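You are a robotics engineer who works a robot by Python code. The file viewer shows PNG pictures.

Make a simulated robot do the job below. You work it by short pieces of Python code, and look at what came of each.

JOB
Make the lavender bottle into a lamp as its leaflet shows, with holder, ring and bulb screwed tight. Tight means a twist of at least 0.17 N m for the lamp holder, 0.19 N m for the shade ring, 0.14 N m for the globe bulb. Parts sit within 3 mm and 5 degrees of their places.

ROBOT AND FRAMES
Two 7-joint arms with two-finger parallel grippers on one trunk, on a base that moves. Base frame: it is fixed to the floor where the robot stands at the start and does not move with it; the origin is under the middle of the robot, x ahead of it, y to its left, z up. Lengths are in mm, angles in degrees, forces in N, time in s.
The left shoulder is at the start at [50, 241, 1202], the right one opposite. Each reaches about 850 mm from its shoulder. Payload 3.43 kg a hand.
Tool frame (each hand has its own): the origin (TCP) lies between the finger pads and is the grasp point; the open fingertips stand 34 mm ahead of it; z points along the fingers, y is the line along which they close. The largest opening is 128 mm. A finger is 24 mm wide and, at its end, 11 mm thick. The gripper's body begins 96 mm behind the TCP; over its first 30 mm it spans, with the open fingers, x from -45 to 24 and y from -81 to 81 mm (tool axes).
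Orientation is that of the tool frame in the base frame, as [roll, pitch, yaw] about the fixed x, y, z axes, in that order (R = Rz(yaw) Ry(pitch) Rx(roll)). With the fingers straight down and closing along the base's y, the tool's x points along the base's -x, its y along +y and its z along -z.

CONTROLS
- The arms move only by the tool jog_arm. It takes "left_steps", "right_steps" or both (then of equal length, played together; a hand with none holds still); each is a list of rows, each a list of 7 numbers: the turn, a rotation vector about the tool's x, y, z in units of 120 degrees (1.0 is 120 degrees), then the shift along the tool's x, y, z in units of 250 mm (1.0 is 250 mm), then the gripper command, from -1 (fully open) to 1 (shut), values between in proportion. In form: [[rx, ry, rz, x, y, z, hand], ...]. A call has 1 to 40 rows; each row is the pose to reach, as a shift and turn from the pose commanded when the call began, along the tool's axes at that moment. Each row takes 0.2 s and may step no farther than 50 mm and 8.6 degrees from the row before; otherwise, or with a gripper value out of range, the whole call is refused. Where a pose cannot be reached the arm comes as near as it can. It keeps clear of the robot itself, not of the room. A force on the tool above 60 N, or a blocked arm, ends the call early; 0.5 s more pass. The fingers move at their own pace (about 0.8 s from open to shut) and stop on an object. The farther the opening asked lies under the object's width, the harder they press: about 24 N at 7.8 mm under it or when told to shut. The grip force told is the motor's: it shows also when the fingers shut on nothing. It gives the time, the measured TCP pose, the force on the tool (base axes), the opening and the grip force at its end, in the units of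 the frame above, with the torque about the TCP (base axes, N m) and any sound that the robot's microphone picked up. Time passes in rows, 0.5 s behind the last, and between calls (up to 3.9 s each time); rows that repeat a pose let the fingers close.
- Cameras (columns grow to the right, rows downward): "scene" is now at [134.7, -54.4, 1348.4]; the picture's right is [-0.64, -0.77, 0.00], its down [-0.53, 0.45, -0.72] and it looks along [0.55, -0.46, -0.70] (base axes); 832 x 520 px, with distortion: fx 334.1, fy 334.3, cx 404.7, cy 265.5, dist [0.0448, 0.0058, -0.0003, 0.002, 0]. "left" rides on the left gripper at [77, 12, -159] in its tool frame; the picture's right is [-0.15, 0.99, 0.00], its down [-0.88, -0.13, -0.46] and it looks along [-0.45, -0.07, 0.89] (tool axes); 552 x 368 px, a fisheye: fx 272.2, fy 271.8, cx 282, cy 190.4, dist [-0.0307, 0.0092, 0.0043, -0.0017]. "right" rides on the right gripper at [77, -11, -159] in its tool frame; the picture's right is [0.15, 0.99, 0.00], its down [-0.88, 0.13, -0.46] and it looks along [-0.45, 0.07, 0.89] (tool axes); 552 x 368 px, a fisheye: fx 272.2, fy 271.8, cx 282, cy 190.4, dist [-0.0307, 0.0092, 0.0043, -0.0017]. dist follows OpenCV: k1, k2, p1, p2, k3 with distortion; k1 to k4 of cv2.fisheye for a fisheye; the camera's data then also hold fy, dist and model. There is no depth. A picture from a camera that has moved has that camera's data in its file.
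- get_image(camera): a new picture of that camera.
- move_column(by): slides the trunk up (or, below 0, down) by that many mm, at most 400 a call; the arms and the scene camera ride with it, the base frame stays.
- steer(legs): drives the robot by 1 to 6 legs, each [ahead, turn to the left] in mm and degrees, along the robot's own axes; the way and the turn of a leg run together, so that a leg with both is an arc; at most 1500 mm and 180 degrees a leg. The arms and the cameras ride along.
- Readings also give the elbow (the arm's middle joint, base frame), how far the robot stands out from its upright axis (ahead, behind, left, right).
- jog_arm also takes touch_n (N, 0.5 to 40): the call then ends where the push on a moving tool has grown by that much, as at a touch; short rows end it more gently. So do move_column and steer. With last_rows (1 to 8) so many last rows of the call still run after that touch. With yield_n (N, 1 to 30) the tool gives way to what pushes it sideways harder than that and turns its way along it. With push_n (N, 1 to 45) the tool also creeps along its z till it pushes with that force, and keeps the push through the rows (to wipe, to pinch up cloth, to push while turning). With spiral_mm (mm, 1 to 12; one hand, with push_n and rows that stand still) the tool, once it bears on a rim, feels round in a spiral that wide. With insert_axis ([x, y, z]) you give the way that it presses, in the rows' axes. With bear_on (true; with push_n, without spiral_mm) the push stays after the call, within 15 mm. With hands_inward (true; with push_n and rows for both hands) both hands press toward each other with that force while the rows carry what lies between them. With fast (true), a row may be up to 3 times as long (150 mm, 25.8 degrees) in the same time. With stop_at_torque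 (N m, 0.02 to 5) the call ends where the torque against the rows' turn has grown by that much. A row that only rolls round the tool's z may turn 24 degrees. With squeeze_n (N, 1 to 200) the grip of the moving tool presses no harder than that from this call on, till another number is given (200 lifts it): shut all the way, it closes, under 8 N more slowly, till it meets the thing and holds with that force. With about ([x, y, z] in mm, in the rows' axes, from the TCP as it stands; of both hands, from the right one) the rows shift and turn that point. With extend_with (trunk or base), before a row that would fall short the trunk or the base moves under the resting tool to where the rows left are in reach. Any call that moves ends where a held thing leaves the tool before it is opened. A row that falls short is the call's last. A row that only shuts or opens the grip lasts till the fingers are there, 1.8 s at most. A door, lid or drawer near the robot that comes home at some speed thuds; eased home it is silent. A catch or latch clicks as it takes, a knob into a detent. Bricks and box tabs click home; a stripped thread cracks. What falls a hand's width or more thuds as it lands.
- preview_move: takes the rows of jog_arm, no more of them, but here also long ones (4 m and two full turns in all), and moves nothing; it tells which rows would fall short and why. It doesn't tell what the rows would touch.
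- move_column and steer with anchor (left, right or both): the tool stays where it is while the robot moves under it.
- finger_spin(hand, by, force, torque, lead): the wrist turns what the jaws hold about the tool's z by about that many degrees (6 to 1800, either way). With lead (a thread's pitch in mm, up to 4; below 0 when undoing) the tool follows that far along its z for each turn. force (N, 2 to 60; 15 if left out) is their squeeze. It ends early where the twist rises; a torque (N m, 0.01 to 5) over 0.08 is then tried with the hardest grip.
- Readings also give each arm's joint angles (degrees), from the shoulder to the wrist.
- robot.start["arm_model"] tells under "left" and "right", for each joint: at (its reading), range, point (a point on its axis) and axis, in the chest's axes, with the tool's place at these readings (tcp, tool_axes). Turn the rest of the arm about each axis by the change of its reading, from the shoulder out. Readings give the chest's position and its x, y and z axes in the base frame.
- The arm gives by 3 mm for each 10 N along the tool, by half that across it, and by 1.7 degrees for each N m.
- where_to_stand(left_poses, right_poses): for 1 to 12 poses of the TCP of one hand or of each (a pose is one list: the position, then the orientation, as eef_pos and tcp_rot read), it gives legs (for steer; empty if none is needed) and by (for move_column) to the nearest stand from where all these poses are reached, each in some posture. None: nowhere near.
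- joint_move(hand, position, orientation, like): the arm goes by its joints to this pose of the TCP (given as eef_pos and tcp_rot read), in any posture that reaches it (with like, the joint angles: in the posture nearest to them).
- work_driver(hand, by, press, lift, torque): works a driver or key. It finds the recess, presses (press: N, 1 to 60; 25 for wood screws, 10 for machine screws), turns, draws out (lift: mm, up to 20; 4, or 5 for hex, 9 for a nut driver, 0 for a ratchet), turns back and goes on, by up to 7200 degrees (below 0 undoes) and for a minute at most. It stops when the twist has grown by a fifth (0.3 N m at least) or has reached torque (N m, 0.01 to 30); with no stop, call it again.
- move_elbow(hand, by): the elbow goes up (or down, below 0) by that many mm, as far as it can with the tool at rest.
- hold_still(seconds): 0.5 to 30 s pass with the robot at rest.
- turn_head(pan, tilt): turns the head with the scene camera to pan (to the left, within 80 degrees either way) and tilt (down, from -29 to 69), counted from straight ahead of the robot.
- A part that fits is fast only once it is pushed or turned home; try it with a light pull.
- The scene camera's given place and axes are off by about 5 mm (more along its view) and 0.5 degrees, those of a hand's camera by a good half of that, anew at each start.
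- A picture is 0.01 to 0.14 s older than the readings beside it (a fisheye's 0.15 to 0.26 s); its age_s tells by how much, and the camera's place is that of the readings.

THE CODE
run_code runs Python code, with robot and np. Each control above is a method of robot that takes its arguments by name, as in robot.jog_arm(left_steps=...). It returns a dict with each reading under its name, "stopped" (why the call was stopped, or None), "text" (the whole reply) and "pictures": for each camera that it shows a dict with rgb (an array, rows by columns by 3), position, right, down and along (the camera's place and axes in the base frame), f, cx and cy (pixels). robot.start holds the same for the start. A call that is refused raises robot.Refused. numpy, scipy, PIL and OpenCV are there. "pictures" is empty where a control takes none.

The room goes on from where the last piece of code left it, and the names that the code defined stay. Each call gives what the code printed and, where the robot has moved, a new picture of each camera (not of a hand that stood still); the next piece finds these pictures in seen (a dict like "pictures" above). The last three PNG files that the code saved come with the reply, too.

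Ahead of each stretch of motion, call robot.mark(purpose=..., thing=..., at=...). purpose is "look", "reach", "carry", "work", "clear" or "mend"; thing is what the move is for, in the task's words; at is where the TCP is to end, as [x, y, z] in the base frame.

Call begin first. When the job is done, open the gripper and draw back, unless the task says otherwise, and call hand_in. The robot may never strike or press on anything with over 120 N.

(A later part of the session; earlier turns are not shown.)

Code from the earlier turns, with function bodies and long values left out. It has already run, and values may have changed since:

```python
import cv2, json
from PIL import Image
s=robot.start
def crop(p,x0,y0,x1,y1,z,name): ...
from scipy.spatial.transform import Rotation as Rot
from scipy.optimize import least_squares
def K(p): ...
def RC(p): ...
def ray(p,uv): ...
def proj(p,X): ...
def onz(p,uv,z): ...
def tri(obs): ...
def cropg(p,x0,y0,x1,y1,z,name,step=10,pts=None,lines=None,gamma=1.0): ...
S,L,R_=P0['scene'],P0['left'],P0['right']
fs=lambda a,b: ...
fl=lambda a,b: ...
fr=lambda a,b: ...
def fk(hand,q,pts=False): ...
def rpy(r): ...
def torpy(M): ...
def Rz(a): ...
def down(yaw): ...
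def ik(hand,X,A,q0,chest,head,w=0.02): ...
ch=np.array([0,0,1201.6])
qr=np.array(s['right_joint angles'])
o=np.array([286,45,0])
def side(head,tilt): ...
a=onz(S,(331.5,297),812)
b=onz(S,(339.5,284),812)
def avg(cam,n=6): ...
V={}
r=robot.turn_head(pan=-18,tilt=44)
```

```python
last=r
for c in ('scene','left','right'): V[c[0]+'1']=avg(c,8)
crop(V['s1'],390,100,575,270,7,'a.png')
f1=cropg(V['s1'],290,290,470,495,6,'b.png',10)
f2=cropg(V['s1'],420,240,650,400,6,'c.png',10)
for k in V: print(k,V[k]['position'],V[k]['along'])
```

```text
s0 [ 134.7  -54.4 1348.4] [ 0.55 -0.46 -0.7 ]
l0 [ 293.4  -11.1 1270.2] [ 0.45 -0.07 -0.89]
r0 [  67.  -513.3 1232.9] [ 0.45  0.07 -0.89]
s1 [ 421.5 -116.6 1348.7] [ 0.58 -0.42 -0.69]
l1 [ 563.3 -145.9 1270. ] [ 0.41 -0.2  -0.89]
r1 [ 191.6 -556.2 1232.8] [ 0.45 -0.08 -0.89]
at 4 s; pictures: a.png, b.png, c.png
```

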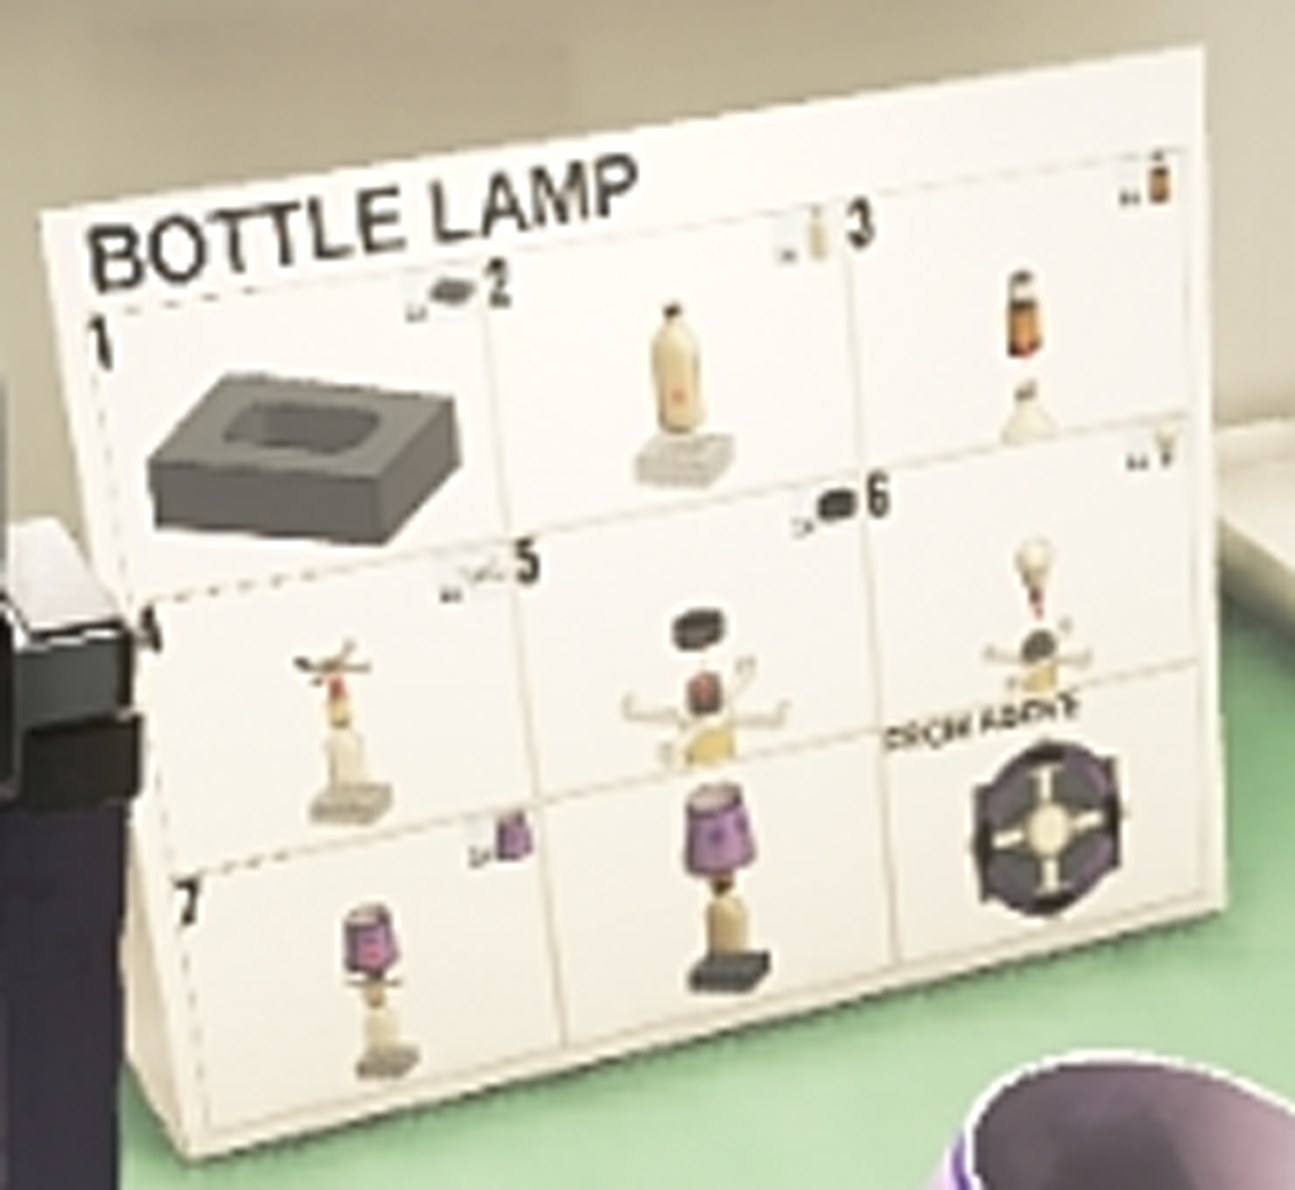

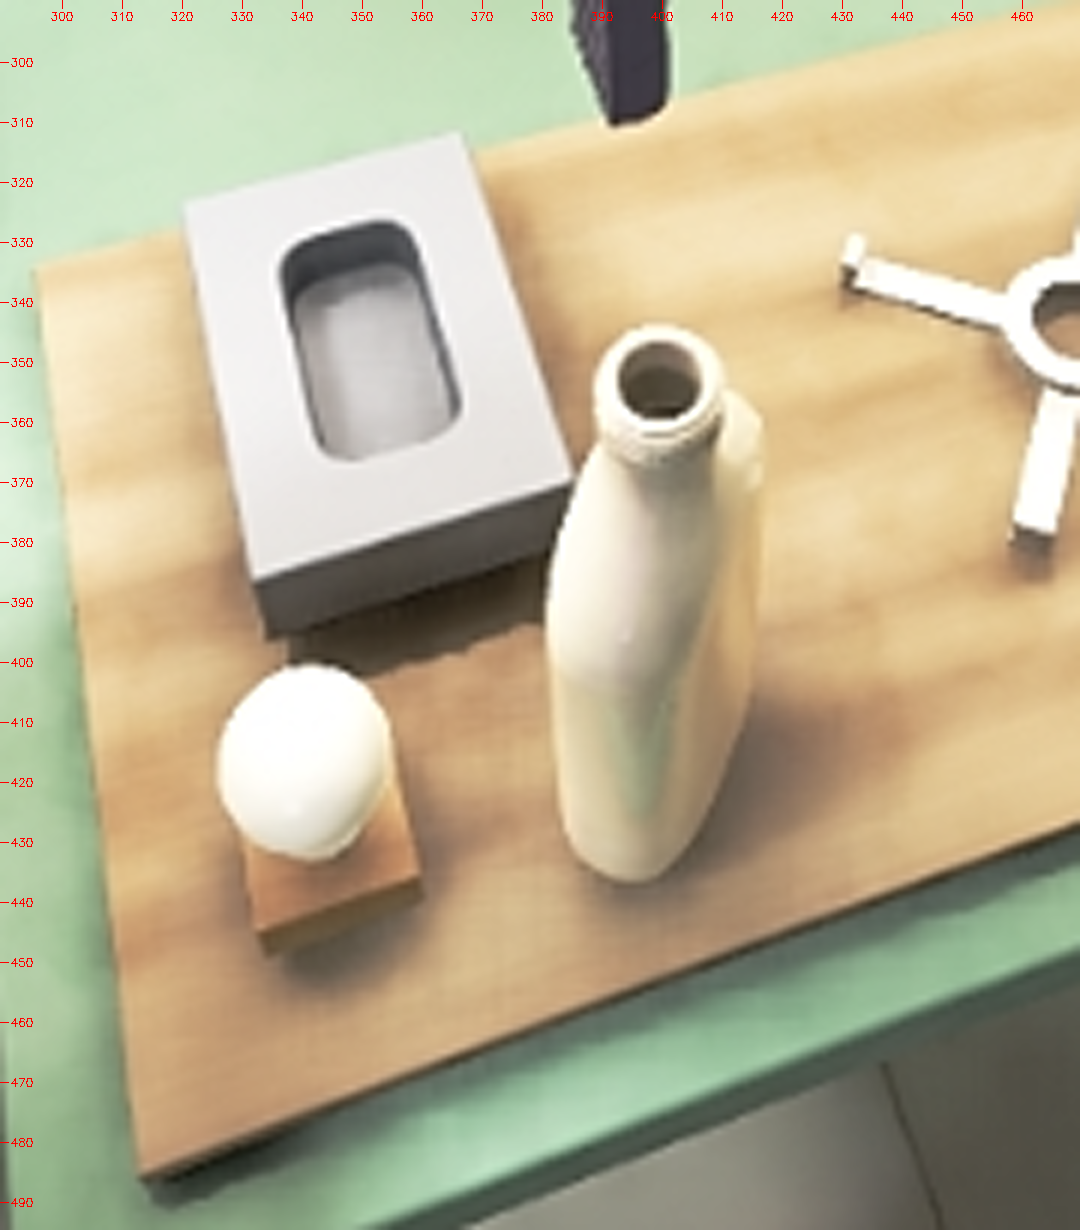

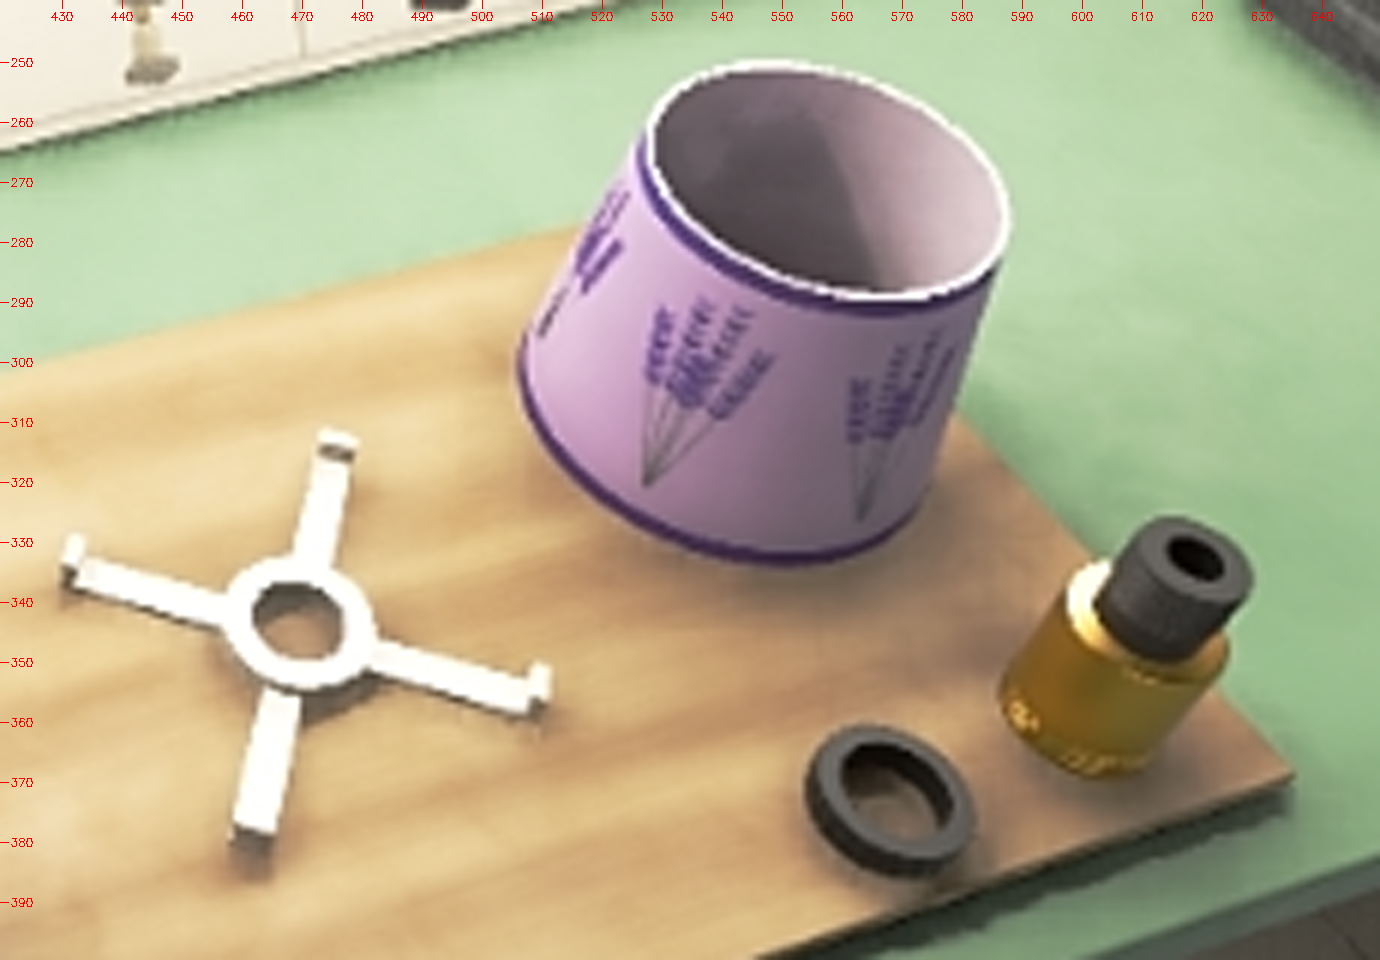

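```python
g1=cropg(V['l1'],185,40,355,225,6,'a.png',10)
g2=cropg(V['l1'],40,100,210,250,7,'b.png',10)
g3=cropg(V['r1'],250,190,510,290,6,'c.png',10)
```

```text
at 4 s; pictures: a.png, b.png, c.png
```

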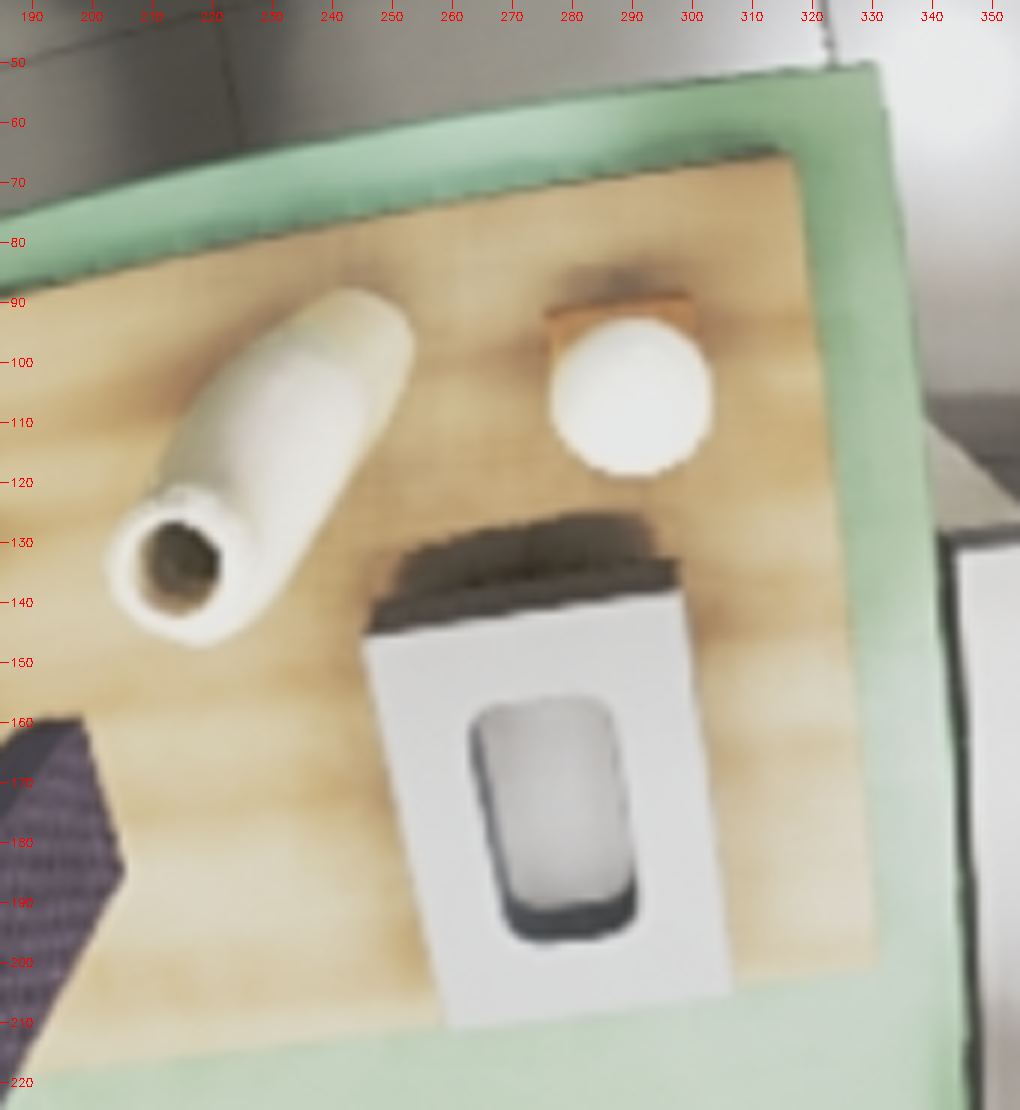

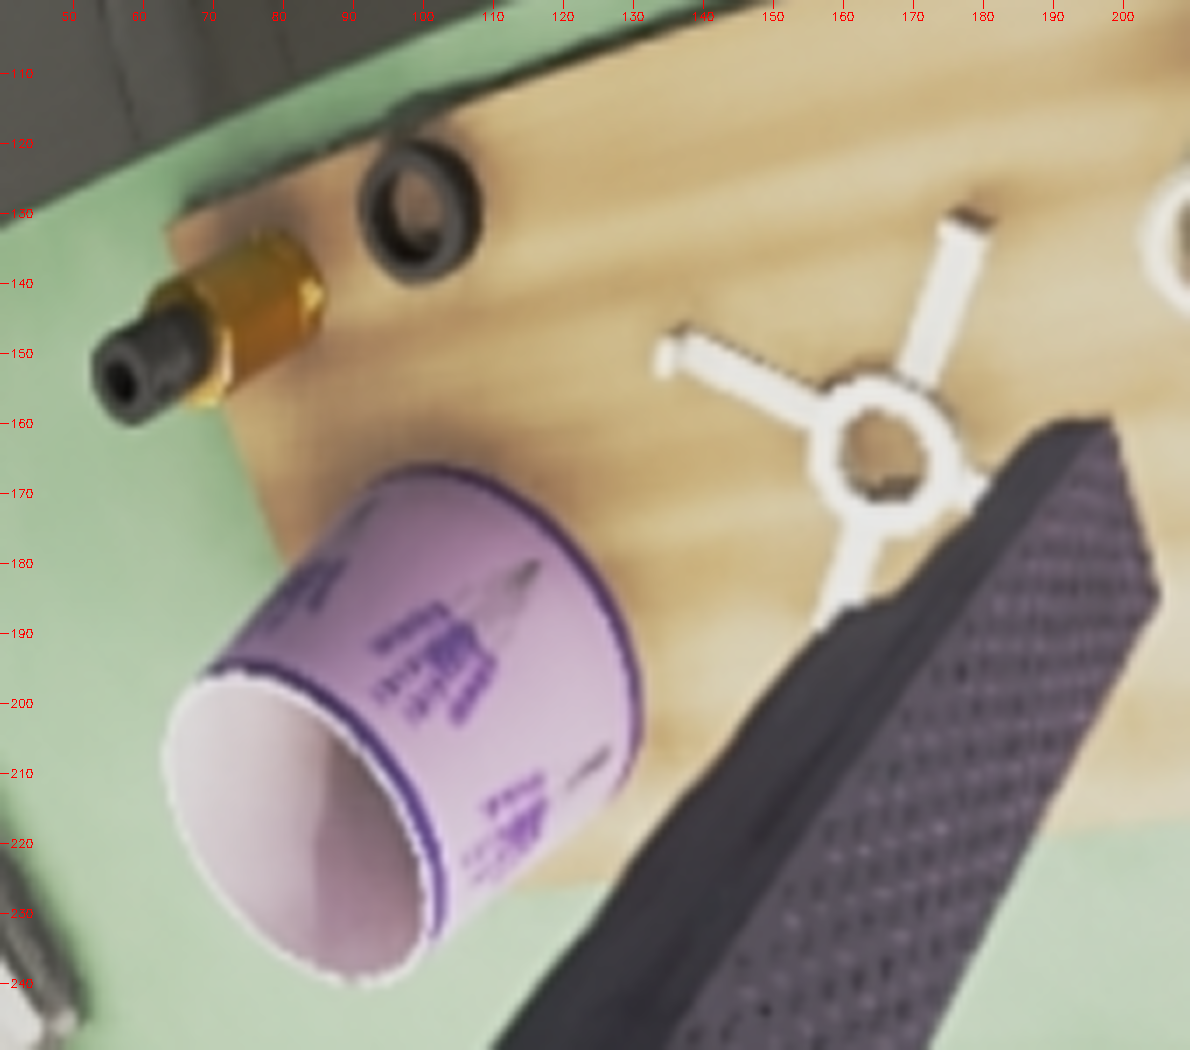

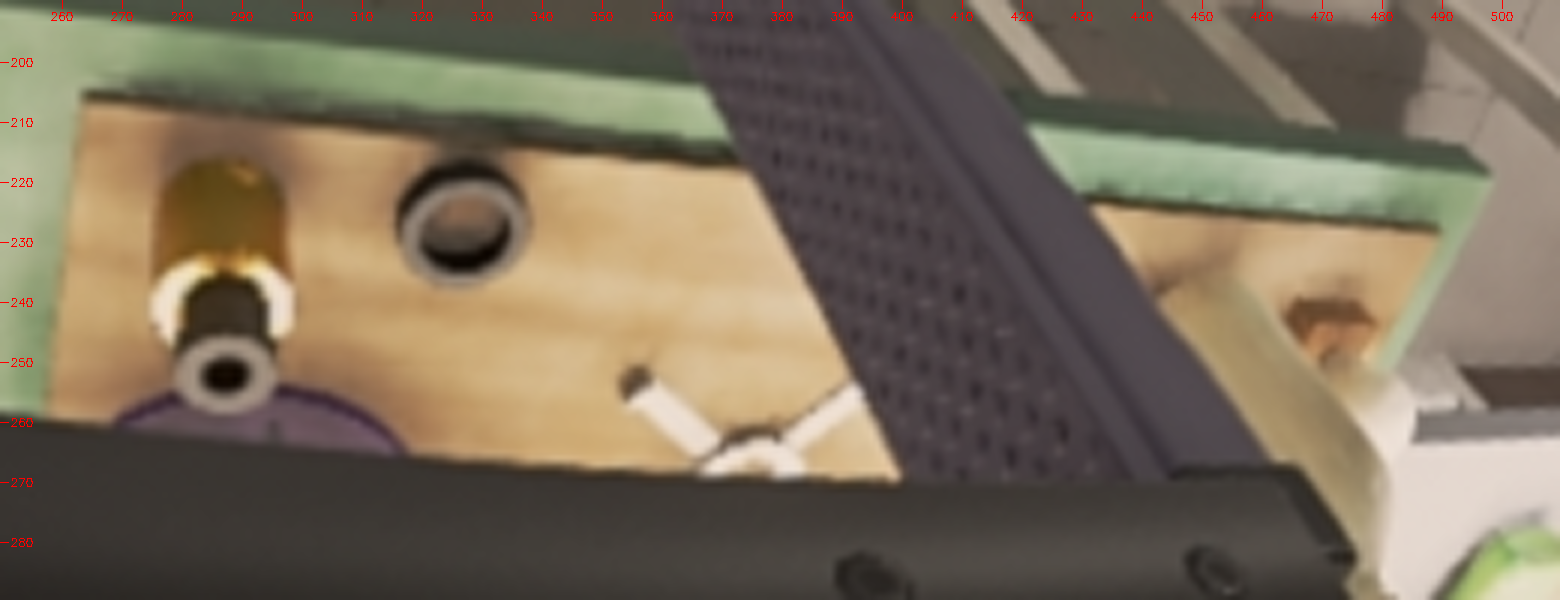

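```python
f0=lambda a,b:np.array([(a+.5)/10-.5+255,(b+.5)/10-.5+205])
OBS={
 'bFR':{'s0':fs(1062,388),'l0':fl(210,178),'r0':fr(806,582),'s1':f2(1295,773),'l1':g2(164,229),'r1':g3(82,101)},
 'bFL':{'s0':fs(94,682),'l0':fl(1042,320),'s1':f1(139,1177),'l1':g1(794,155),'r1':g3(1442,231)},
 'bBL':{'s1':f1(33,268),'l1':g1(877,970)},
 'tFL':{'s0':fs(38,755),'l0':fl(1108,280),'l1':g1(877,62),'r1':g3(1493,177)},
 'hold':{'s0':fs(988,265),'l0':fl(191,294),'s1':f2(1195,558),'l1':g2(121,381),'r1':g3(225,374)},
 'ring':{'s0':fs(866,397),'l0':fl(334,244),'s1':f2(896,791),'l1':g2(413,213),'r1':g3(462,233)},
 'spid':{'s0':fs(588,349),'s1':f2(297,620),'l1':g2(883,455)},
 'neck':{'s0':f0(604,189),'s1':f1(660,380),'l1':g1(179,568)},
 'bulb':{'s1':f1(304,757),'l1':g1(631,397)},
 'k1':{'s0':f0(226,680),'s1':f1(252,582),'l1':g1(682,589)},
 'k2':{'s1':f1(574,475),'l1':g1(362,637)},
 'k3':{'s1':f1(458,132),'l1':g1(446,1030)},
 'k4':{'s0':f0(152,325),'s1':f1(183,204),'l1':g1(735,993)},
 'k1b':{'s1':f1(267,640),'l1':g1(676,558)},
 'sprig':{'s0':fs(770,287),'l0':fl(372,396),'s1':f2(645,489),'l1':g2(542,558)},
 'w1':{'s1':f1(255,932),'l1':g1(694,298)},
 'w2':{'s0':f0(428,955),'s1':f1(421,873),'l1':g1(543,319)},
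}
CAL={'s':np.zeros(6),'l':np.zeros(6),'r':np.zeros(6)};B0=np.zeros(3)
def corr(p,c,b=None):
    q=dict(p);M=RC(p);pos=np.array(p['position'])+M@c[:3];M=M@Rot.from_rotvec(np.radians(c[3:])).as_matrix()
    if b is not None: pos=Rz(b[2])@pos+[b[0],b[1],0];M=Rz(b[2])@M
    q['position']=pos;q['right'],q['down'],q['along']=M.T;return q
def view(k): return corr(V[k],CAL[k[0]],B0 if k[1:]=='0' else None)
LEVEL=[('bFR','bFL'),('bFL','bBL'),('bFL','k1b'),('k1','k2'),('k2','k3'),('k3','k4'),('w1','w2')]
def bundle(show=True,extra=None):
    global B0,PT
    names=list(OBS);X0=np.array([tri([(view(k),uv) for k,uv in OBS[n].items()])[0] for n in names])
    def f(x):
        c={'s':x[:6],'l':x[6:12],'r':x[12:18]};b=x[18:21];X=dict(zip(names,x[21:].reshape(-1,3)))
        ks={k for n in names for k in OBS[n]}
        W={k:corr(V[k],c[k[0]],b if k[1:]=='0' else None) for k in ks}
        res=[(proj(W[k],X[n])-uv)/0.5 for n in names for k,uv in OBS[n].items()]
        res+=[x[:6]/[4,4,7,.4,.4,.4],x[6:12]/[2,2,3,.25,.25,.25],x[12:18]/[2,2,3,.25,.25,.25],b/[5,5,.5]]
        res+=[np.array([(X[a][2]-X[b_][2])/0.3 for a,b_ in LEVEL])]
        if extra: res+=[extra(c,X)]
        return np.concatenate(res)
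    r=least_squares(f,np.r_[CAL['s'],CAL['l'],CAL['r'],B0,X0.ravel()],loss='soft_l1',f_scale=2)
    x=r.x;CAL.update(s=x[:6],l=x[6:12],r=x[12:18]);B0=x[18:21];PT=dict(zip(names,x[21:].reshape(-1,3)))
    sd=np.sqrt(np.diag(np.linalg.inv(r.jac.T@r.jac)))
    print(CAL,B0,'cost',r.cost);print('sd',sd[:21])
    if show:
        for i,n in enumerate(names): print(n,PT[n],sd[21+3*i:24+3*i],{k:np.round(proj(view(k),PT[n])-uv,1).tolist() for k,uv in OBS[n].items()})
bundle()
```

```text
{'s': array([ 3.34,  1.77,  2.52,  0.42,  0.55, -0.31]), 'l': array([-1.66,  2.33,  1.85, -0.29,  0.18, -0.38]), 'r': array([ 0.69, -0.46, -1.13,  0.05, -0.07,  0.04])} [ 1.91 -0.35 -0.03] cost 19.94630581535654
sd [2.11 2.22 2.1  0.16 0.19 0.16 1.71 1.83 2.31 0.2  0.17 0.18 1.94 1.74 2.38 0.2  0.19 0.16 2.04 1.52 0.13]
bFR [ 431.39 -630.58  809.17] [2.3  2.91 3.83] {'s0': [0.1, -0.4], 'l0': [-0.0, -1.0], 'r0': [-0.7, -0.1], 's1': [-0.2, -0.2], 'l1': [0.0, -0.5], 'r1': [0.5, 0.2]}
bFL [ 595.61 -100.28  809.18] [2.35 1.73 3.83] {'s0': [-0.1, 0.3], 'l0': [0.6, 0.4], 's1': [0.2, 0.1], 'l1': [-0.4, 0.0], 'r1': [-0.2, 0.2]}
bBL [ 842.53 -176.75  809.17] [3.89 2.03 3.84] {'s1': [0.1, -0.6], 'l1': [0.2, -0.5]}
tFL [580.72 -65.46 800.73] [2.39 1.84 4.04] {'s0': [0.1, 0.0], 'l0': [-0.0, 0.1], 'l1': [0.1, 0.1], 'r1': [0.1, -0.2]}
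hold [ 476.99 -596.17  889.47] [2.27 2.49 3.29] {'s0': [0.4, -0.0], 'l0': [0.2, 0.2], 's1': [-0.1, -0.1], 'l1': [0.0, -0.2], 'r1': [0.1, -0.1]}
ring [ 490.71 -522.58  820.87] [2.21 2.25 3.63] {'s0': [0.2, 0.3], 'l0': [-0.2, 0.4], 's1': [-0.2, 0.2], 'l1': [-0.3, 0.2], 'r1': [0.1, -0.2]}
spid [ 628.43 -424.88  820.96] [2.73 2.5  4.4 ] {'s0': [-0.1, -0.1], 's1': [0.1, 0.1], 'l1': [0.0, 0.1]}
neck [ 602.04 -249.17  987.25] [2.17 1.69 3.18] {'s0': [-0.1, 0.3], 's1': [-0.2, -0.2], 'l1': [-0.3, -0.1]}
bulb [ 631.15 -167.89  865.22] [2.67 1.68 5.25] {'s1': [0.1, -0.0], 'l1': [0.2, -0.0]}
k1 [ 688.5  -179.91  843.35] [2.89 1.71 4.12] {'s0': [-0.2, -0.1], 's1': [-0.1, 0.1], 'l1': [-0.2, -0.0]}
k2 [ 663.36 -264.62  843.37] [2.74 1.8  4.12] {'s1': [0.1, 0.6], 'l1': [0.1, 0.6]}
k3 [ 784.48 -302.    843.36] [3.55 2.11 4.13] {'s1': [0.4, -0.1], 'l1': [0.4, -0.1]}
k4 [ 810.4  -218.23  843.34] [3.78 1.93 4.13] {'s0': [-0.2, -0.1], 's1': [-0.3, -0.1], 'l1': [-0.4, -0.1]}
k1b [ 689.37 -179.79  809.19] [2.83 1.74 3.84] {'s1': [-0.0, 0.1], 'l1': [-0.0, 0.1]}
sprig [ 598.31 -548.01  824.89] [2.74 3.14 4.32] {'s0': [0.2, 0.0], 'l0': [0.8, 0.2], 's1': [0.1, -0.0], 'l1': [-0.3, -0.0]}
w1 [ 619.51 -143.02  825.93] [2.43 1.69 4.06] {'s1': [-0.2, -0.0], 'l1': [-0.2, -0.0]}
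w2 [ 607.43 -181.57  825.94] [2.4  1.64 4.05] {'s0': [0.3, -0.0], 's1': [-0.1, -0.1], 'l1': [0.1, -0.1]}
at 4 s; pictures: none, as the robot has not moved
```

```python
def rect(p,c,z,half,sc,head=0):
    n=int(2*half*sc);g=(np.arange(n)+.5)/sc-half
    a,b=np.meshgrid(g,g);Xl=np.c_[-b.ravel(),-a.ravel(),np.zeros(n*n)]@Rz(head).T+[c[0],c[1],z]
    uv=proj(p,Xl).astype(np.float32).reshape(n,n,2)
    im=cv2.remap(p['rgb'],uv[...,0],uv[...,1],cv2.INTER_CUBIC)
    for i in range(-int(half//10),int(half//10)+1):
        for j in range(-int(half//10),int(half//10)+1):
            cv2.circle(im,(int((half+10*i)*sc),int((half+10*j)*sc)),2 if i==0 and j==0 else 1,(255,0,0),-1)
    return im
Kc=np.mean([PT[k] for k in('k1','k2','k3','k4')],0)
d=PT['k4']-PT['k1']+PT['k3']-PT['k2'];KH=np.degrees(np.arctan2(d[1],d[0]));print(Kc,KH)
Image.fromarray(np.hstack([rect(view(k),Kc,Kc[2],70,5,KH) for k in('s1','l1')])).save('a.png')
def rrect(c,z,a,b,r,head,n=8):
    P=[]
    for i,(sx,sy) in enumerate([(1,1),(-1,1),(-1,-1),(1,-1)]):
        for t in np.linspace(0,np.pi/2,n)+i*np.pi/2: P.append([sx*(a-r)+r*np.cos(t),sy*(b-r)+r*np.sin(t),0])
    P.append(P[0]);return np.array(P)@Rz(head).T+[c[0],c[1],z]
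def circ(c,z,r,n=48):
    t=np.linspace(0,2*np.pi,n+1);return np.c_[c[0]+r*np.cos(t),c[1]+r*np.sin(t),np.full(n+1,z)]
def overlay(ks,curves,name,H=800,m=10,gamma=1,dots=False):
    out=[]
    for k in ks:
        p=view(k) if isinstance(k,str) else k;U=[proj(p,c).reshape(-1,2) for c in curves];A=np.vstack(U);h,w=p['rgb'].shape[:2]
        x0,y0=np.maximum(A.min(0)-m,0).astype(int);x1,y1=np.minimum(A.max(0)+m,[w,h]).astype(int)
        z=H/(y1-y0)
        cropg(p,x0,y0,x1,y1,z,'/tmp/t.png',20,lines=None if dots else U,pts=A if dots else None,gamma=gamma);im=np.array(Image.open('/tmp/t.png'))
        out.append(cv2.resize(im,(im.shape[1],H)))
    Image.fromarray(np.hstack(out)).save(name)
N=PT['neck']
overlay(['s0','l0','s1','l1'],[rrect(N,z,32,19,12,-57) for z in (811,870,925)]+[circ(N,N[2],13),circ(N,N[2],8.5)],'b.png',H=600)
```

```text
[ 736.68 -241.19  843.36] -17.29940408362224
at 4 s; pictures: a.png, t.png, b.png
```

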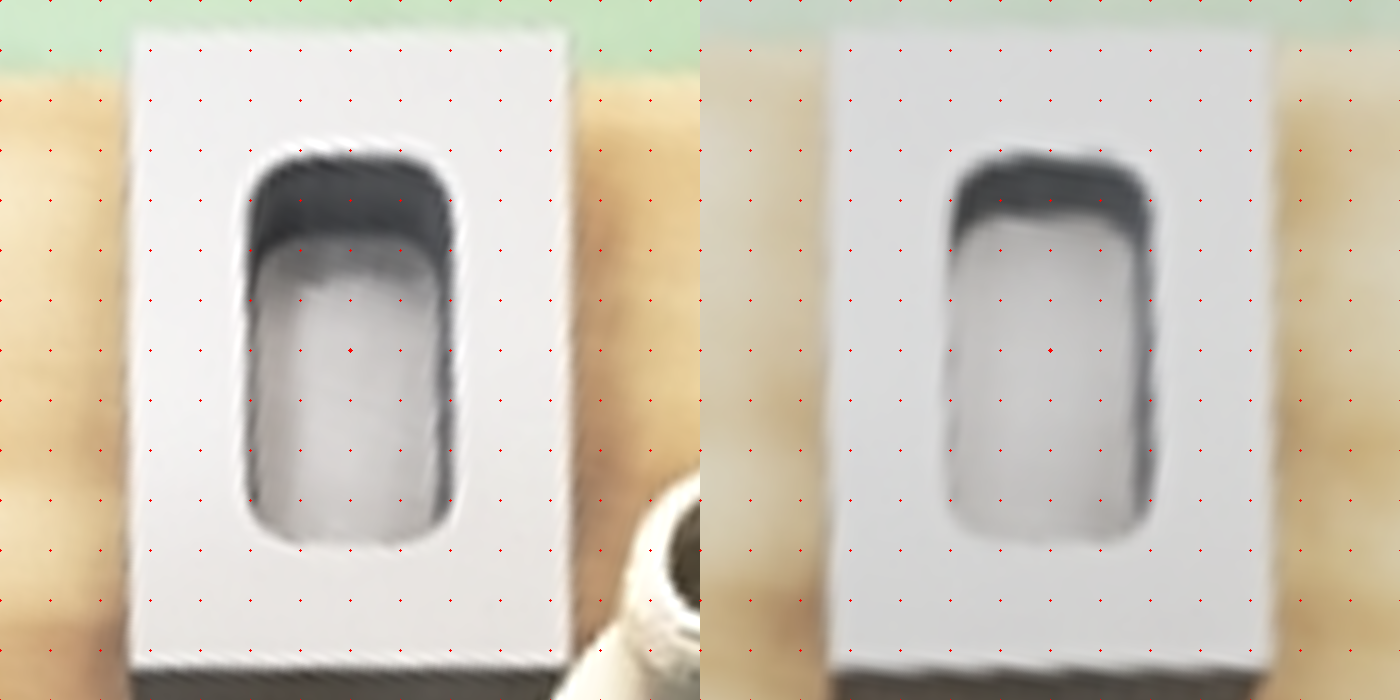

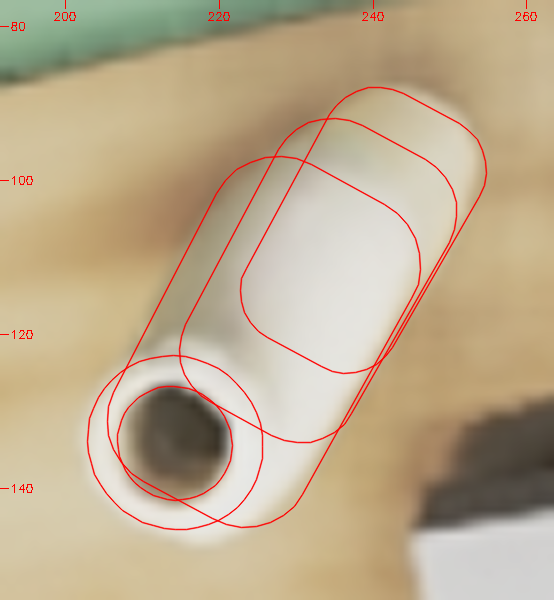

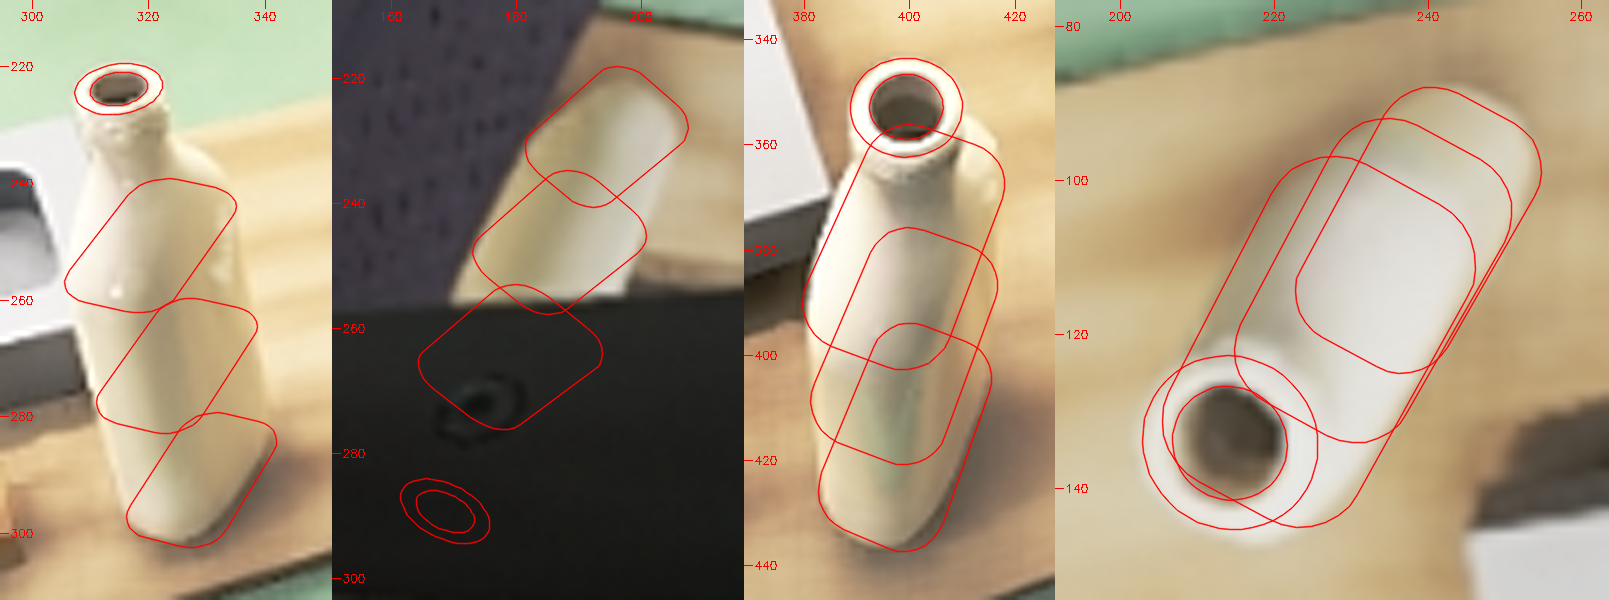

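```python
def overlay(ks,curves,name,H=800,m=10,gamma=1,dots=False):
    out=[]
    for k in ks:
        p=view(k) if isinstance(k,str) else k;U=[proj(p,c).reshape(-1,2) for c in curves];A=np.vstack(U);h,w=p['rgb'].shape[:2]
        x0,y0=np.maximum(A.min(0)-m,0).astype(int);x1,y1=np.minimum(A.max(0)+m,[w,h]).astype(int)
        if x1-x0<3 or y1-y0<3: continue
        z=H/(y1-y0)
        cropg(p,x0,y0,x1,y1,z,'t.bmp',20,lines=None if dots else U,pts=A if dots else None,gamma=gamma);im=np.array(Image.open('t.bmp'))
        out.append(cv2.resize(im,(im.shape[1],H)))
    Image.fromarray(np.hstack(out)).save(name)
def sup(c,z,a,b,n,head,m=96):
    t=np.linspace(0,2*np.pi,m+1);r=(np.abs(np.cos(t)/a)**n+np.abs(np.sin(t)/b)**n)**(-1/n)
    return np.c_[r*np.cos(t),r*np.sin(t),0*t]@Rz(head).T+[c[0],c[1],z]
SIL={'s0':[f0(*x) for x in [(528,605),(556,712),(580,815),(608,915),(650,958),(705,970),(760,950),(810,880),(855,795),(852,700),(835,590),(815,460)]],
     's1':[f1(*x) for x in [(547,615),(552,700),(560,790),(585,860),(635,882),(682,848),(715,780),(748,700),(757,600),(763,500)]],
     'l1':[g1(*x) for x in [(352,289),(400,305),(415,350),(395,410),(350,490),(300,570),(300,315),(240,365)]],
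     'l0':[fl(*x) for x in [(790,323),(820,340),(825,365),(805,420),(790,455),(745,345)]]}
def sdist(p,X,uvs):
    U=proj(p,X).astype(np.float32);h=cv2.convexHull(U*100)
    return np.array([cv2.pointPolygonTest(h,(float(u*100),float(v*100)),True)/100 for u,v in uvs])
def bottle(x,c=None,z0=809.2,head=None):
    a,b,n,h,ch=x[:5];c=N[:2]+x[5:7] if c is None else c;h=h if head is None else head
    return [sup(c,z0,a-ch,b-ch,n,h),sup(c,z0+5,a,b,n,h),sup(c,z0+115,a,b,n,h)]
def fb(x): return np.concatenate([sdist(view(k),np.vstack(bottle(x)),u) for k,u in SIL.items()]+[x[5:7]/1.5,[(x[4]-3)/3]])
rb=least_squares(fb,[34,18,3,-55,3,0.1,0.1],diff_step=1e-2);print(rb.x,rb.fun);BX=rb.x
overlay(['s0','l0','s1','l1'],bottle(BX)+[circ(N,N[2],13),circ(N,N[2],8.5)],'b.png',H=600,dots=True)
```

```text
[ 35.03  18.43   3.04 -59.04   3.9    1.    -0.27] [-0.4  -0.4  -0.69 -0.52  0.37  0.27 -0.24  0.42  0.76  0.2  -0.02 -0.3   0.45  0.16  0.25  0.58  0.13  0.52  0.62 -0.23 -0.38 -0.29 -0.5  -1.06  0.46  0.14
 -0.49 -0.5  -0.58  0.31  0.37  0.84  0.3   0.08  0.48 -0.74  0.67 -0.18  0.3 ]
at 4 s; pictures: b.png
```

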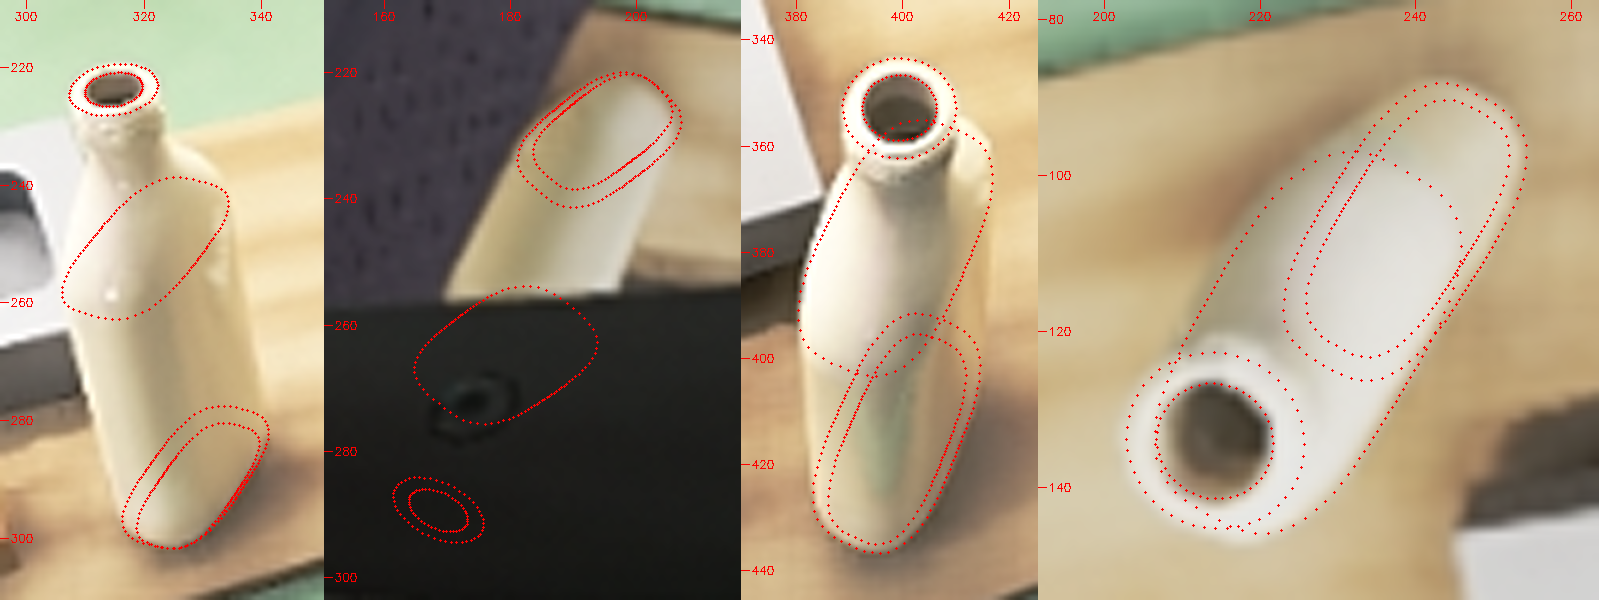

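```python
from scipy.spatial.transform import Slerp
from scipy.ndimage import gaussian_filter1d
def pose(h,r=None):
    r=last if r is None else r
    return np.array(r[h+'_eef_pos'],float),rpy(r[h+'_tcp_rot'])
GAP={'left':128.,'right':128.}
def plan(h,wps,v=36,w=7.5,blend=0.6,n=None,start=None,gs=22):
    X0,A0=pose(h) if start is None else start
    Xs=[X0];As=[A0];Gs=[GAP[h]]
    for wp in wps:
        Xs.append(np.array(wp[0],float));As.append(As[-1] if len(wp)<2 or wp[1] is None else wp[1]);Gs.append(Gs[-1] if len(wp)<3 or wp[2] is None else wp[2])
    Rs=Rot.from_matrix(As);T=[0]
    for i in range(1,len(Xs)): T.append(T[-1]+max(np.linalg.norm(Xs[i]-Xs[i-1])/v,np.degrees((Rs[i]*Rs[i-1].inv()).magnitude())/w,abs(Gs[i]-Gs[i-1])/gs,1e-3))
    M=801;t=np.linspace(0,T[-1],M);t[-1]=T[-1]
    Q=Slerp(T,Rs)(t).as_quat()
    for i in range(1,M):
        if Q[i]@Q[i-1]<0:Q[i]*=-1
    D=np.c_[np.array([np.interp(t,T,np.array(Xs)[:,k]) for k in range(3)]).T,Q,np.interp(t,T,Gs)]
    if len(wps)>1 and blend>0:
        E=np.vstack([2*D[0]-D[:0:-1],D,2*D[-1]-D[-2::-1]]);D=gaussian_filter1d(E,min(blend/T[-1]*M,M/4.5),axis=0)[M-1:2*M-1]
    if n is None: n=int(np.ceil(T[-1]+2.0)) if T[-1]>2 else int(np.ceil(2*T[-1]))
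    n=max(n,1);sp=np.minimum(1,np.minimum(np.arange(1,n+1),np.arange(n,0,-1))/3.);u=np.cumsum(sp)/sp.sum()*T[-1]
    D=np.array([np.interp(u,t,D[:,k]) for k in range(8)]).T
    P=[(d[:3],Rot.from_quat(d[3:7]).as_matrix(),d[7]) for d in D]
    rows=[[*map(float,np.degrees(Rot.from_matrix(A0.T@A).as_rotvec())/120),*map(float,A0.T@(X-X0)/250),float(np.clip(1-g/64,-1,1))] for X,A,g in P]
    return rows,P
def brief(r,hs=('left','right')):
    keys=[k for k in r if k not in('text','pictures','stopped')]
    extra=[l for l in r['text'].split('\n') if not any(l.startswith(k+':') for k in s)]
    print('t',r['clock'],'stopped:',r['stopped'],extra)
    for h in hs: print(' ',h,r[h+'_eef_pos'],r[h+'_tcp_rot'],'F',r[h+'_wrist_force'],'M',r[h+'_moment'],'gap',r[h+'_finger_gap'],r[h+'_gripper_force'],'q',r[h+'_joint angles'])
    print('  chest',r['chest position'])
def jog(h,rows,**kw):
    global last
    r=robot.jog_arm(**{h+'_steps':rows},**kw);last=r;GAP[h]=(1-rows[-1][6])*64;brief(r);return r
def go(h,wps,v=36,w=7.5,blend=0.6,n=None,tail=0,**kw):
    rows,_=plan(h,wps,v,w,blend,n);return jog(h,rows+[rows[-1]]*tail,**kw)
def box(x,y,z,st=8):
    g=[np.linspace(a,b,max(2,int((b-a)/st)+1)) for a,b in(x,y,z)];return np.array(np.meshgrid(*g)).reshape(3,-1).T
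def gpts(X,A,g):
    P=np.vstack([box((-12,12),(g/2,g/2+12),(-96,34)),box((-12,12),(-g/2-12,-g/2),(-96,34)),box((-45,24),(-81,81),(-130,-96)),box((-45,45),(-78,78),(-165,-130)),box((45,105),(-35,35),(-195,-145)),box((-45,45),(-45,45),(-280,-165),15)])
    return P@A.T+X
def dcyl(P,c,r,z0,z1):
    a=np.hypot(P[:,0]-c[0],P[:,1]-c[1])-r;b=np.maximum(z0-P[:,2],P[:,2]-z1)
    return (np.hypot(np.maximum(a,0),np.maximum(b,0))+np.minimum(np.maximum(a,b),0)).min()
def clear(P,cyls):
    G=[gpts(*p) for p in P];return {k:round(min(dcyl(g,*c) for g in G),1) for k,c in cyls.items()}
BH=-58.5;Bc=N[:2]+[0.5,-0.1];e=Rz(BH)[:2,0]*17
CY={'neck':(Bc,14,809,988),'b1':(Bc+e,19,809,950),'b2':(Bc-e,19,809,950),'bulb':(PT['bulb'],21,809,886),'base':(Kc,78,809,844)}
AG=side(BH-90,15);XG=np.r_[Bc,904]-15*AG[:,2]
wp=[([690,-175,1035],side(-170,48),118),(XG-95*AG[:,2],AG,104)]
rows,P=plan('left',wp,blend=1.5);print(len(rows),clear(P,CY),XG,P[-1][0])
print(clear([(XG-d*AG[:,2],AG,104) for d in range(0,95,5)],CY))
print(robot.preview_move(left_steps=rows)['text'])
```

```text
14 {'neck': np.float64(55.3), 'b1': np.float64(54.5), 'b2': np.float64(59.5), 'bulb': np.float64(26.1), 'base': np.float64(68.1)} [ 614.9  -241.7   907.88] [ 693.14 -193.75  932.47]
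{'neck': np.float64(38.0), 'b1': np.float64(16.0), 'b2': np.float64(16.0), 'bulb': np.float64(17.3), 'base': np.float64(45.3)}
every row is in reach
at 4 s; pictures: scene
```

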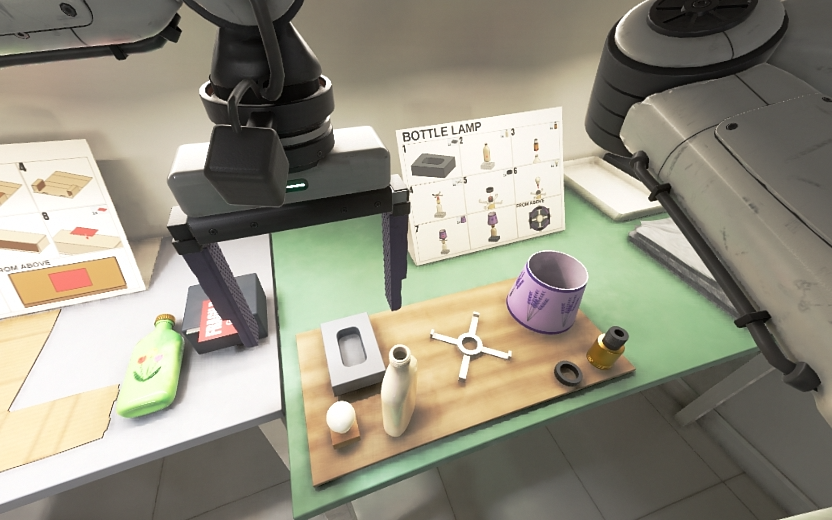

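```python
lf=onz(view('s1'),(150,288),800);print('other leaflet corner',lf)
W=P[-1][0]-236*AG[:,2];print(W)
assert np.linalg.norm((lf-W)[:2])>100
robot.mark(purpose="reach",thing="lavender bottle",at=list(map(float,XG)))
r=jog('left',rows)
for c in ('scene','left'): V[c[0]+'2']=avg(c,5)
overlay(['l2'],bottle(BX)+[circ(N,N[2],13),circ(N,N[2],8.5)]+[PT[k] for k in('hold','ring','spid','bFR')],'b.png',H=900,dots=True,m=30)
```

```text
other leaflet corner [1142.5    23.01  800.  ]
[887.51 -74.64 993.55]
t 6.6 stopped: None ["left joints allow a turn about the tool's z of: [70.0, -300.0]"]
  left [690.4, -192.4, 932.0] [179.4, -75.4, -148.2] F [0.6, -0.2, 0.6] M [0.0, 0.02, 0.0] gap 104.9 0.1 q [63.4, 13.8, -77.1, 46.6, -39.3, 94.4, -104.8]
  right [267.1, -570.4, 1075.1] [-179.9, 0.0, 162.0] F [0.4, -0.3, 0.2] M [-0.01, -0.01, 0.0] gap 128.1 0.1 q [102.8, 4.9, 71.4, 128.8, 69.1, 95.2, 43.3]
  chest [286.9, -45.4, 1201.9]
at 7 s; pictures: scene, left, b.png
```

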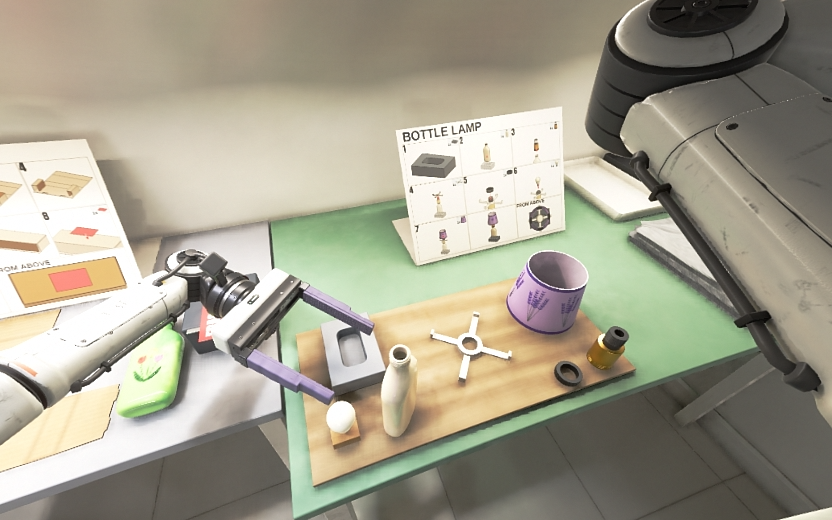

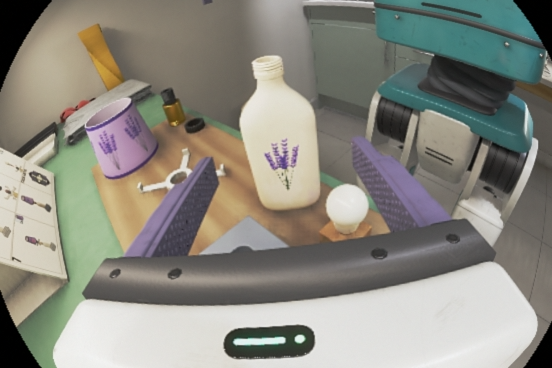

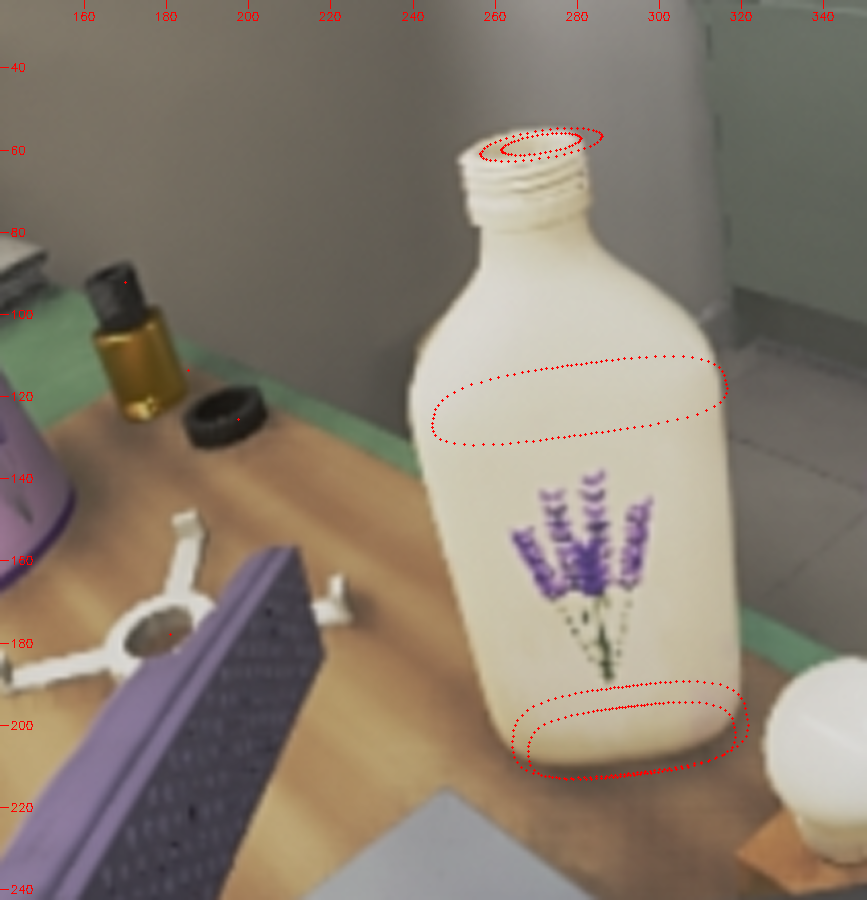

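```python
print(V['l2']['position'],V['l2']['along'],r['pictures']['left']['position'] if 'left' in r['pictures'] else None)
g1=cropg(V['l2'],75,80,245,240,7,'a.png',10)
g2=cropg(V['l2'],230,45,400,250,6,'b.png',10)
f1=cropg(V['s2'],200,250,400,420,6,'c.png',10,pts=proj(view('s2'),np.array([[x,y,34] for x in(-12,12) for y in(-63.5,-52.5,52.5,63.5)])@pose('left')[1].T+pose('left')[0]))
```

```text
[ 799.4 -116.1 1048.4] [-0.6  -0.44 -0.66] None
at 7 s; pictures: a.png, b.png, c.png
```

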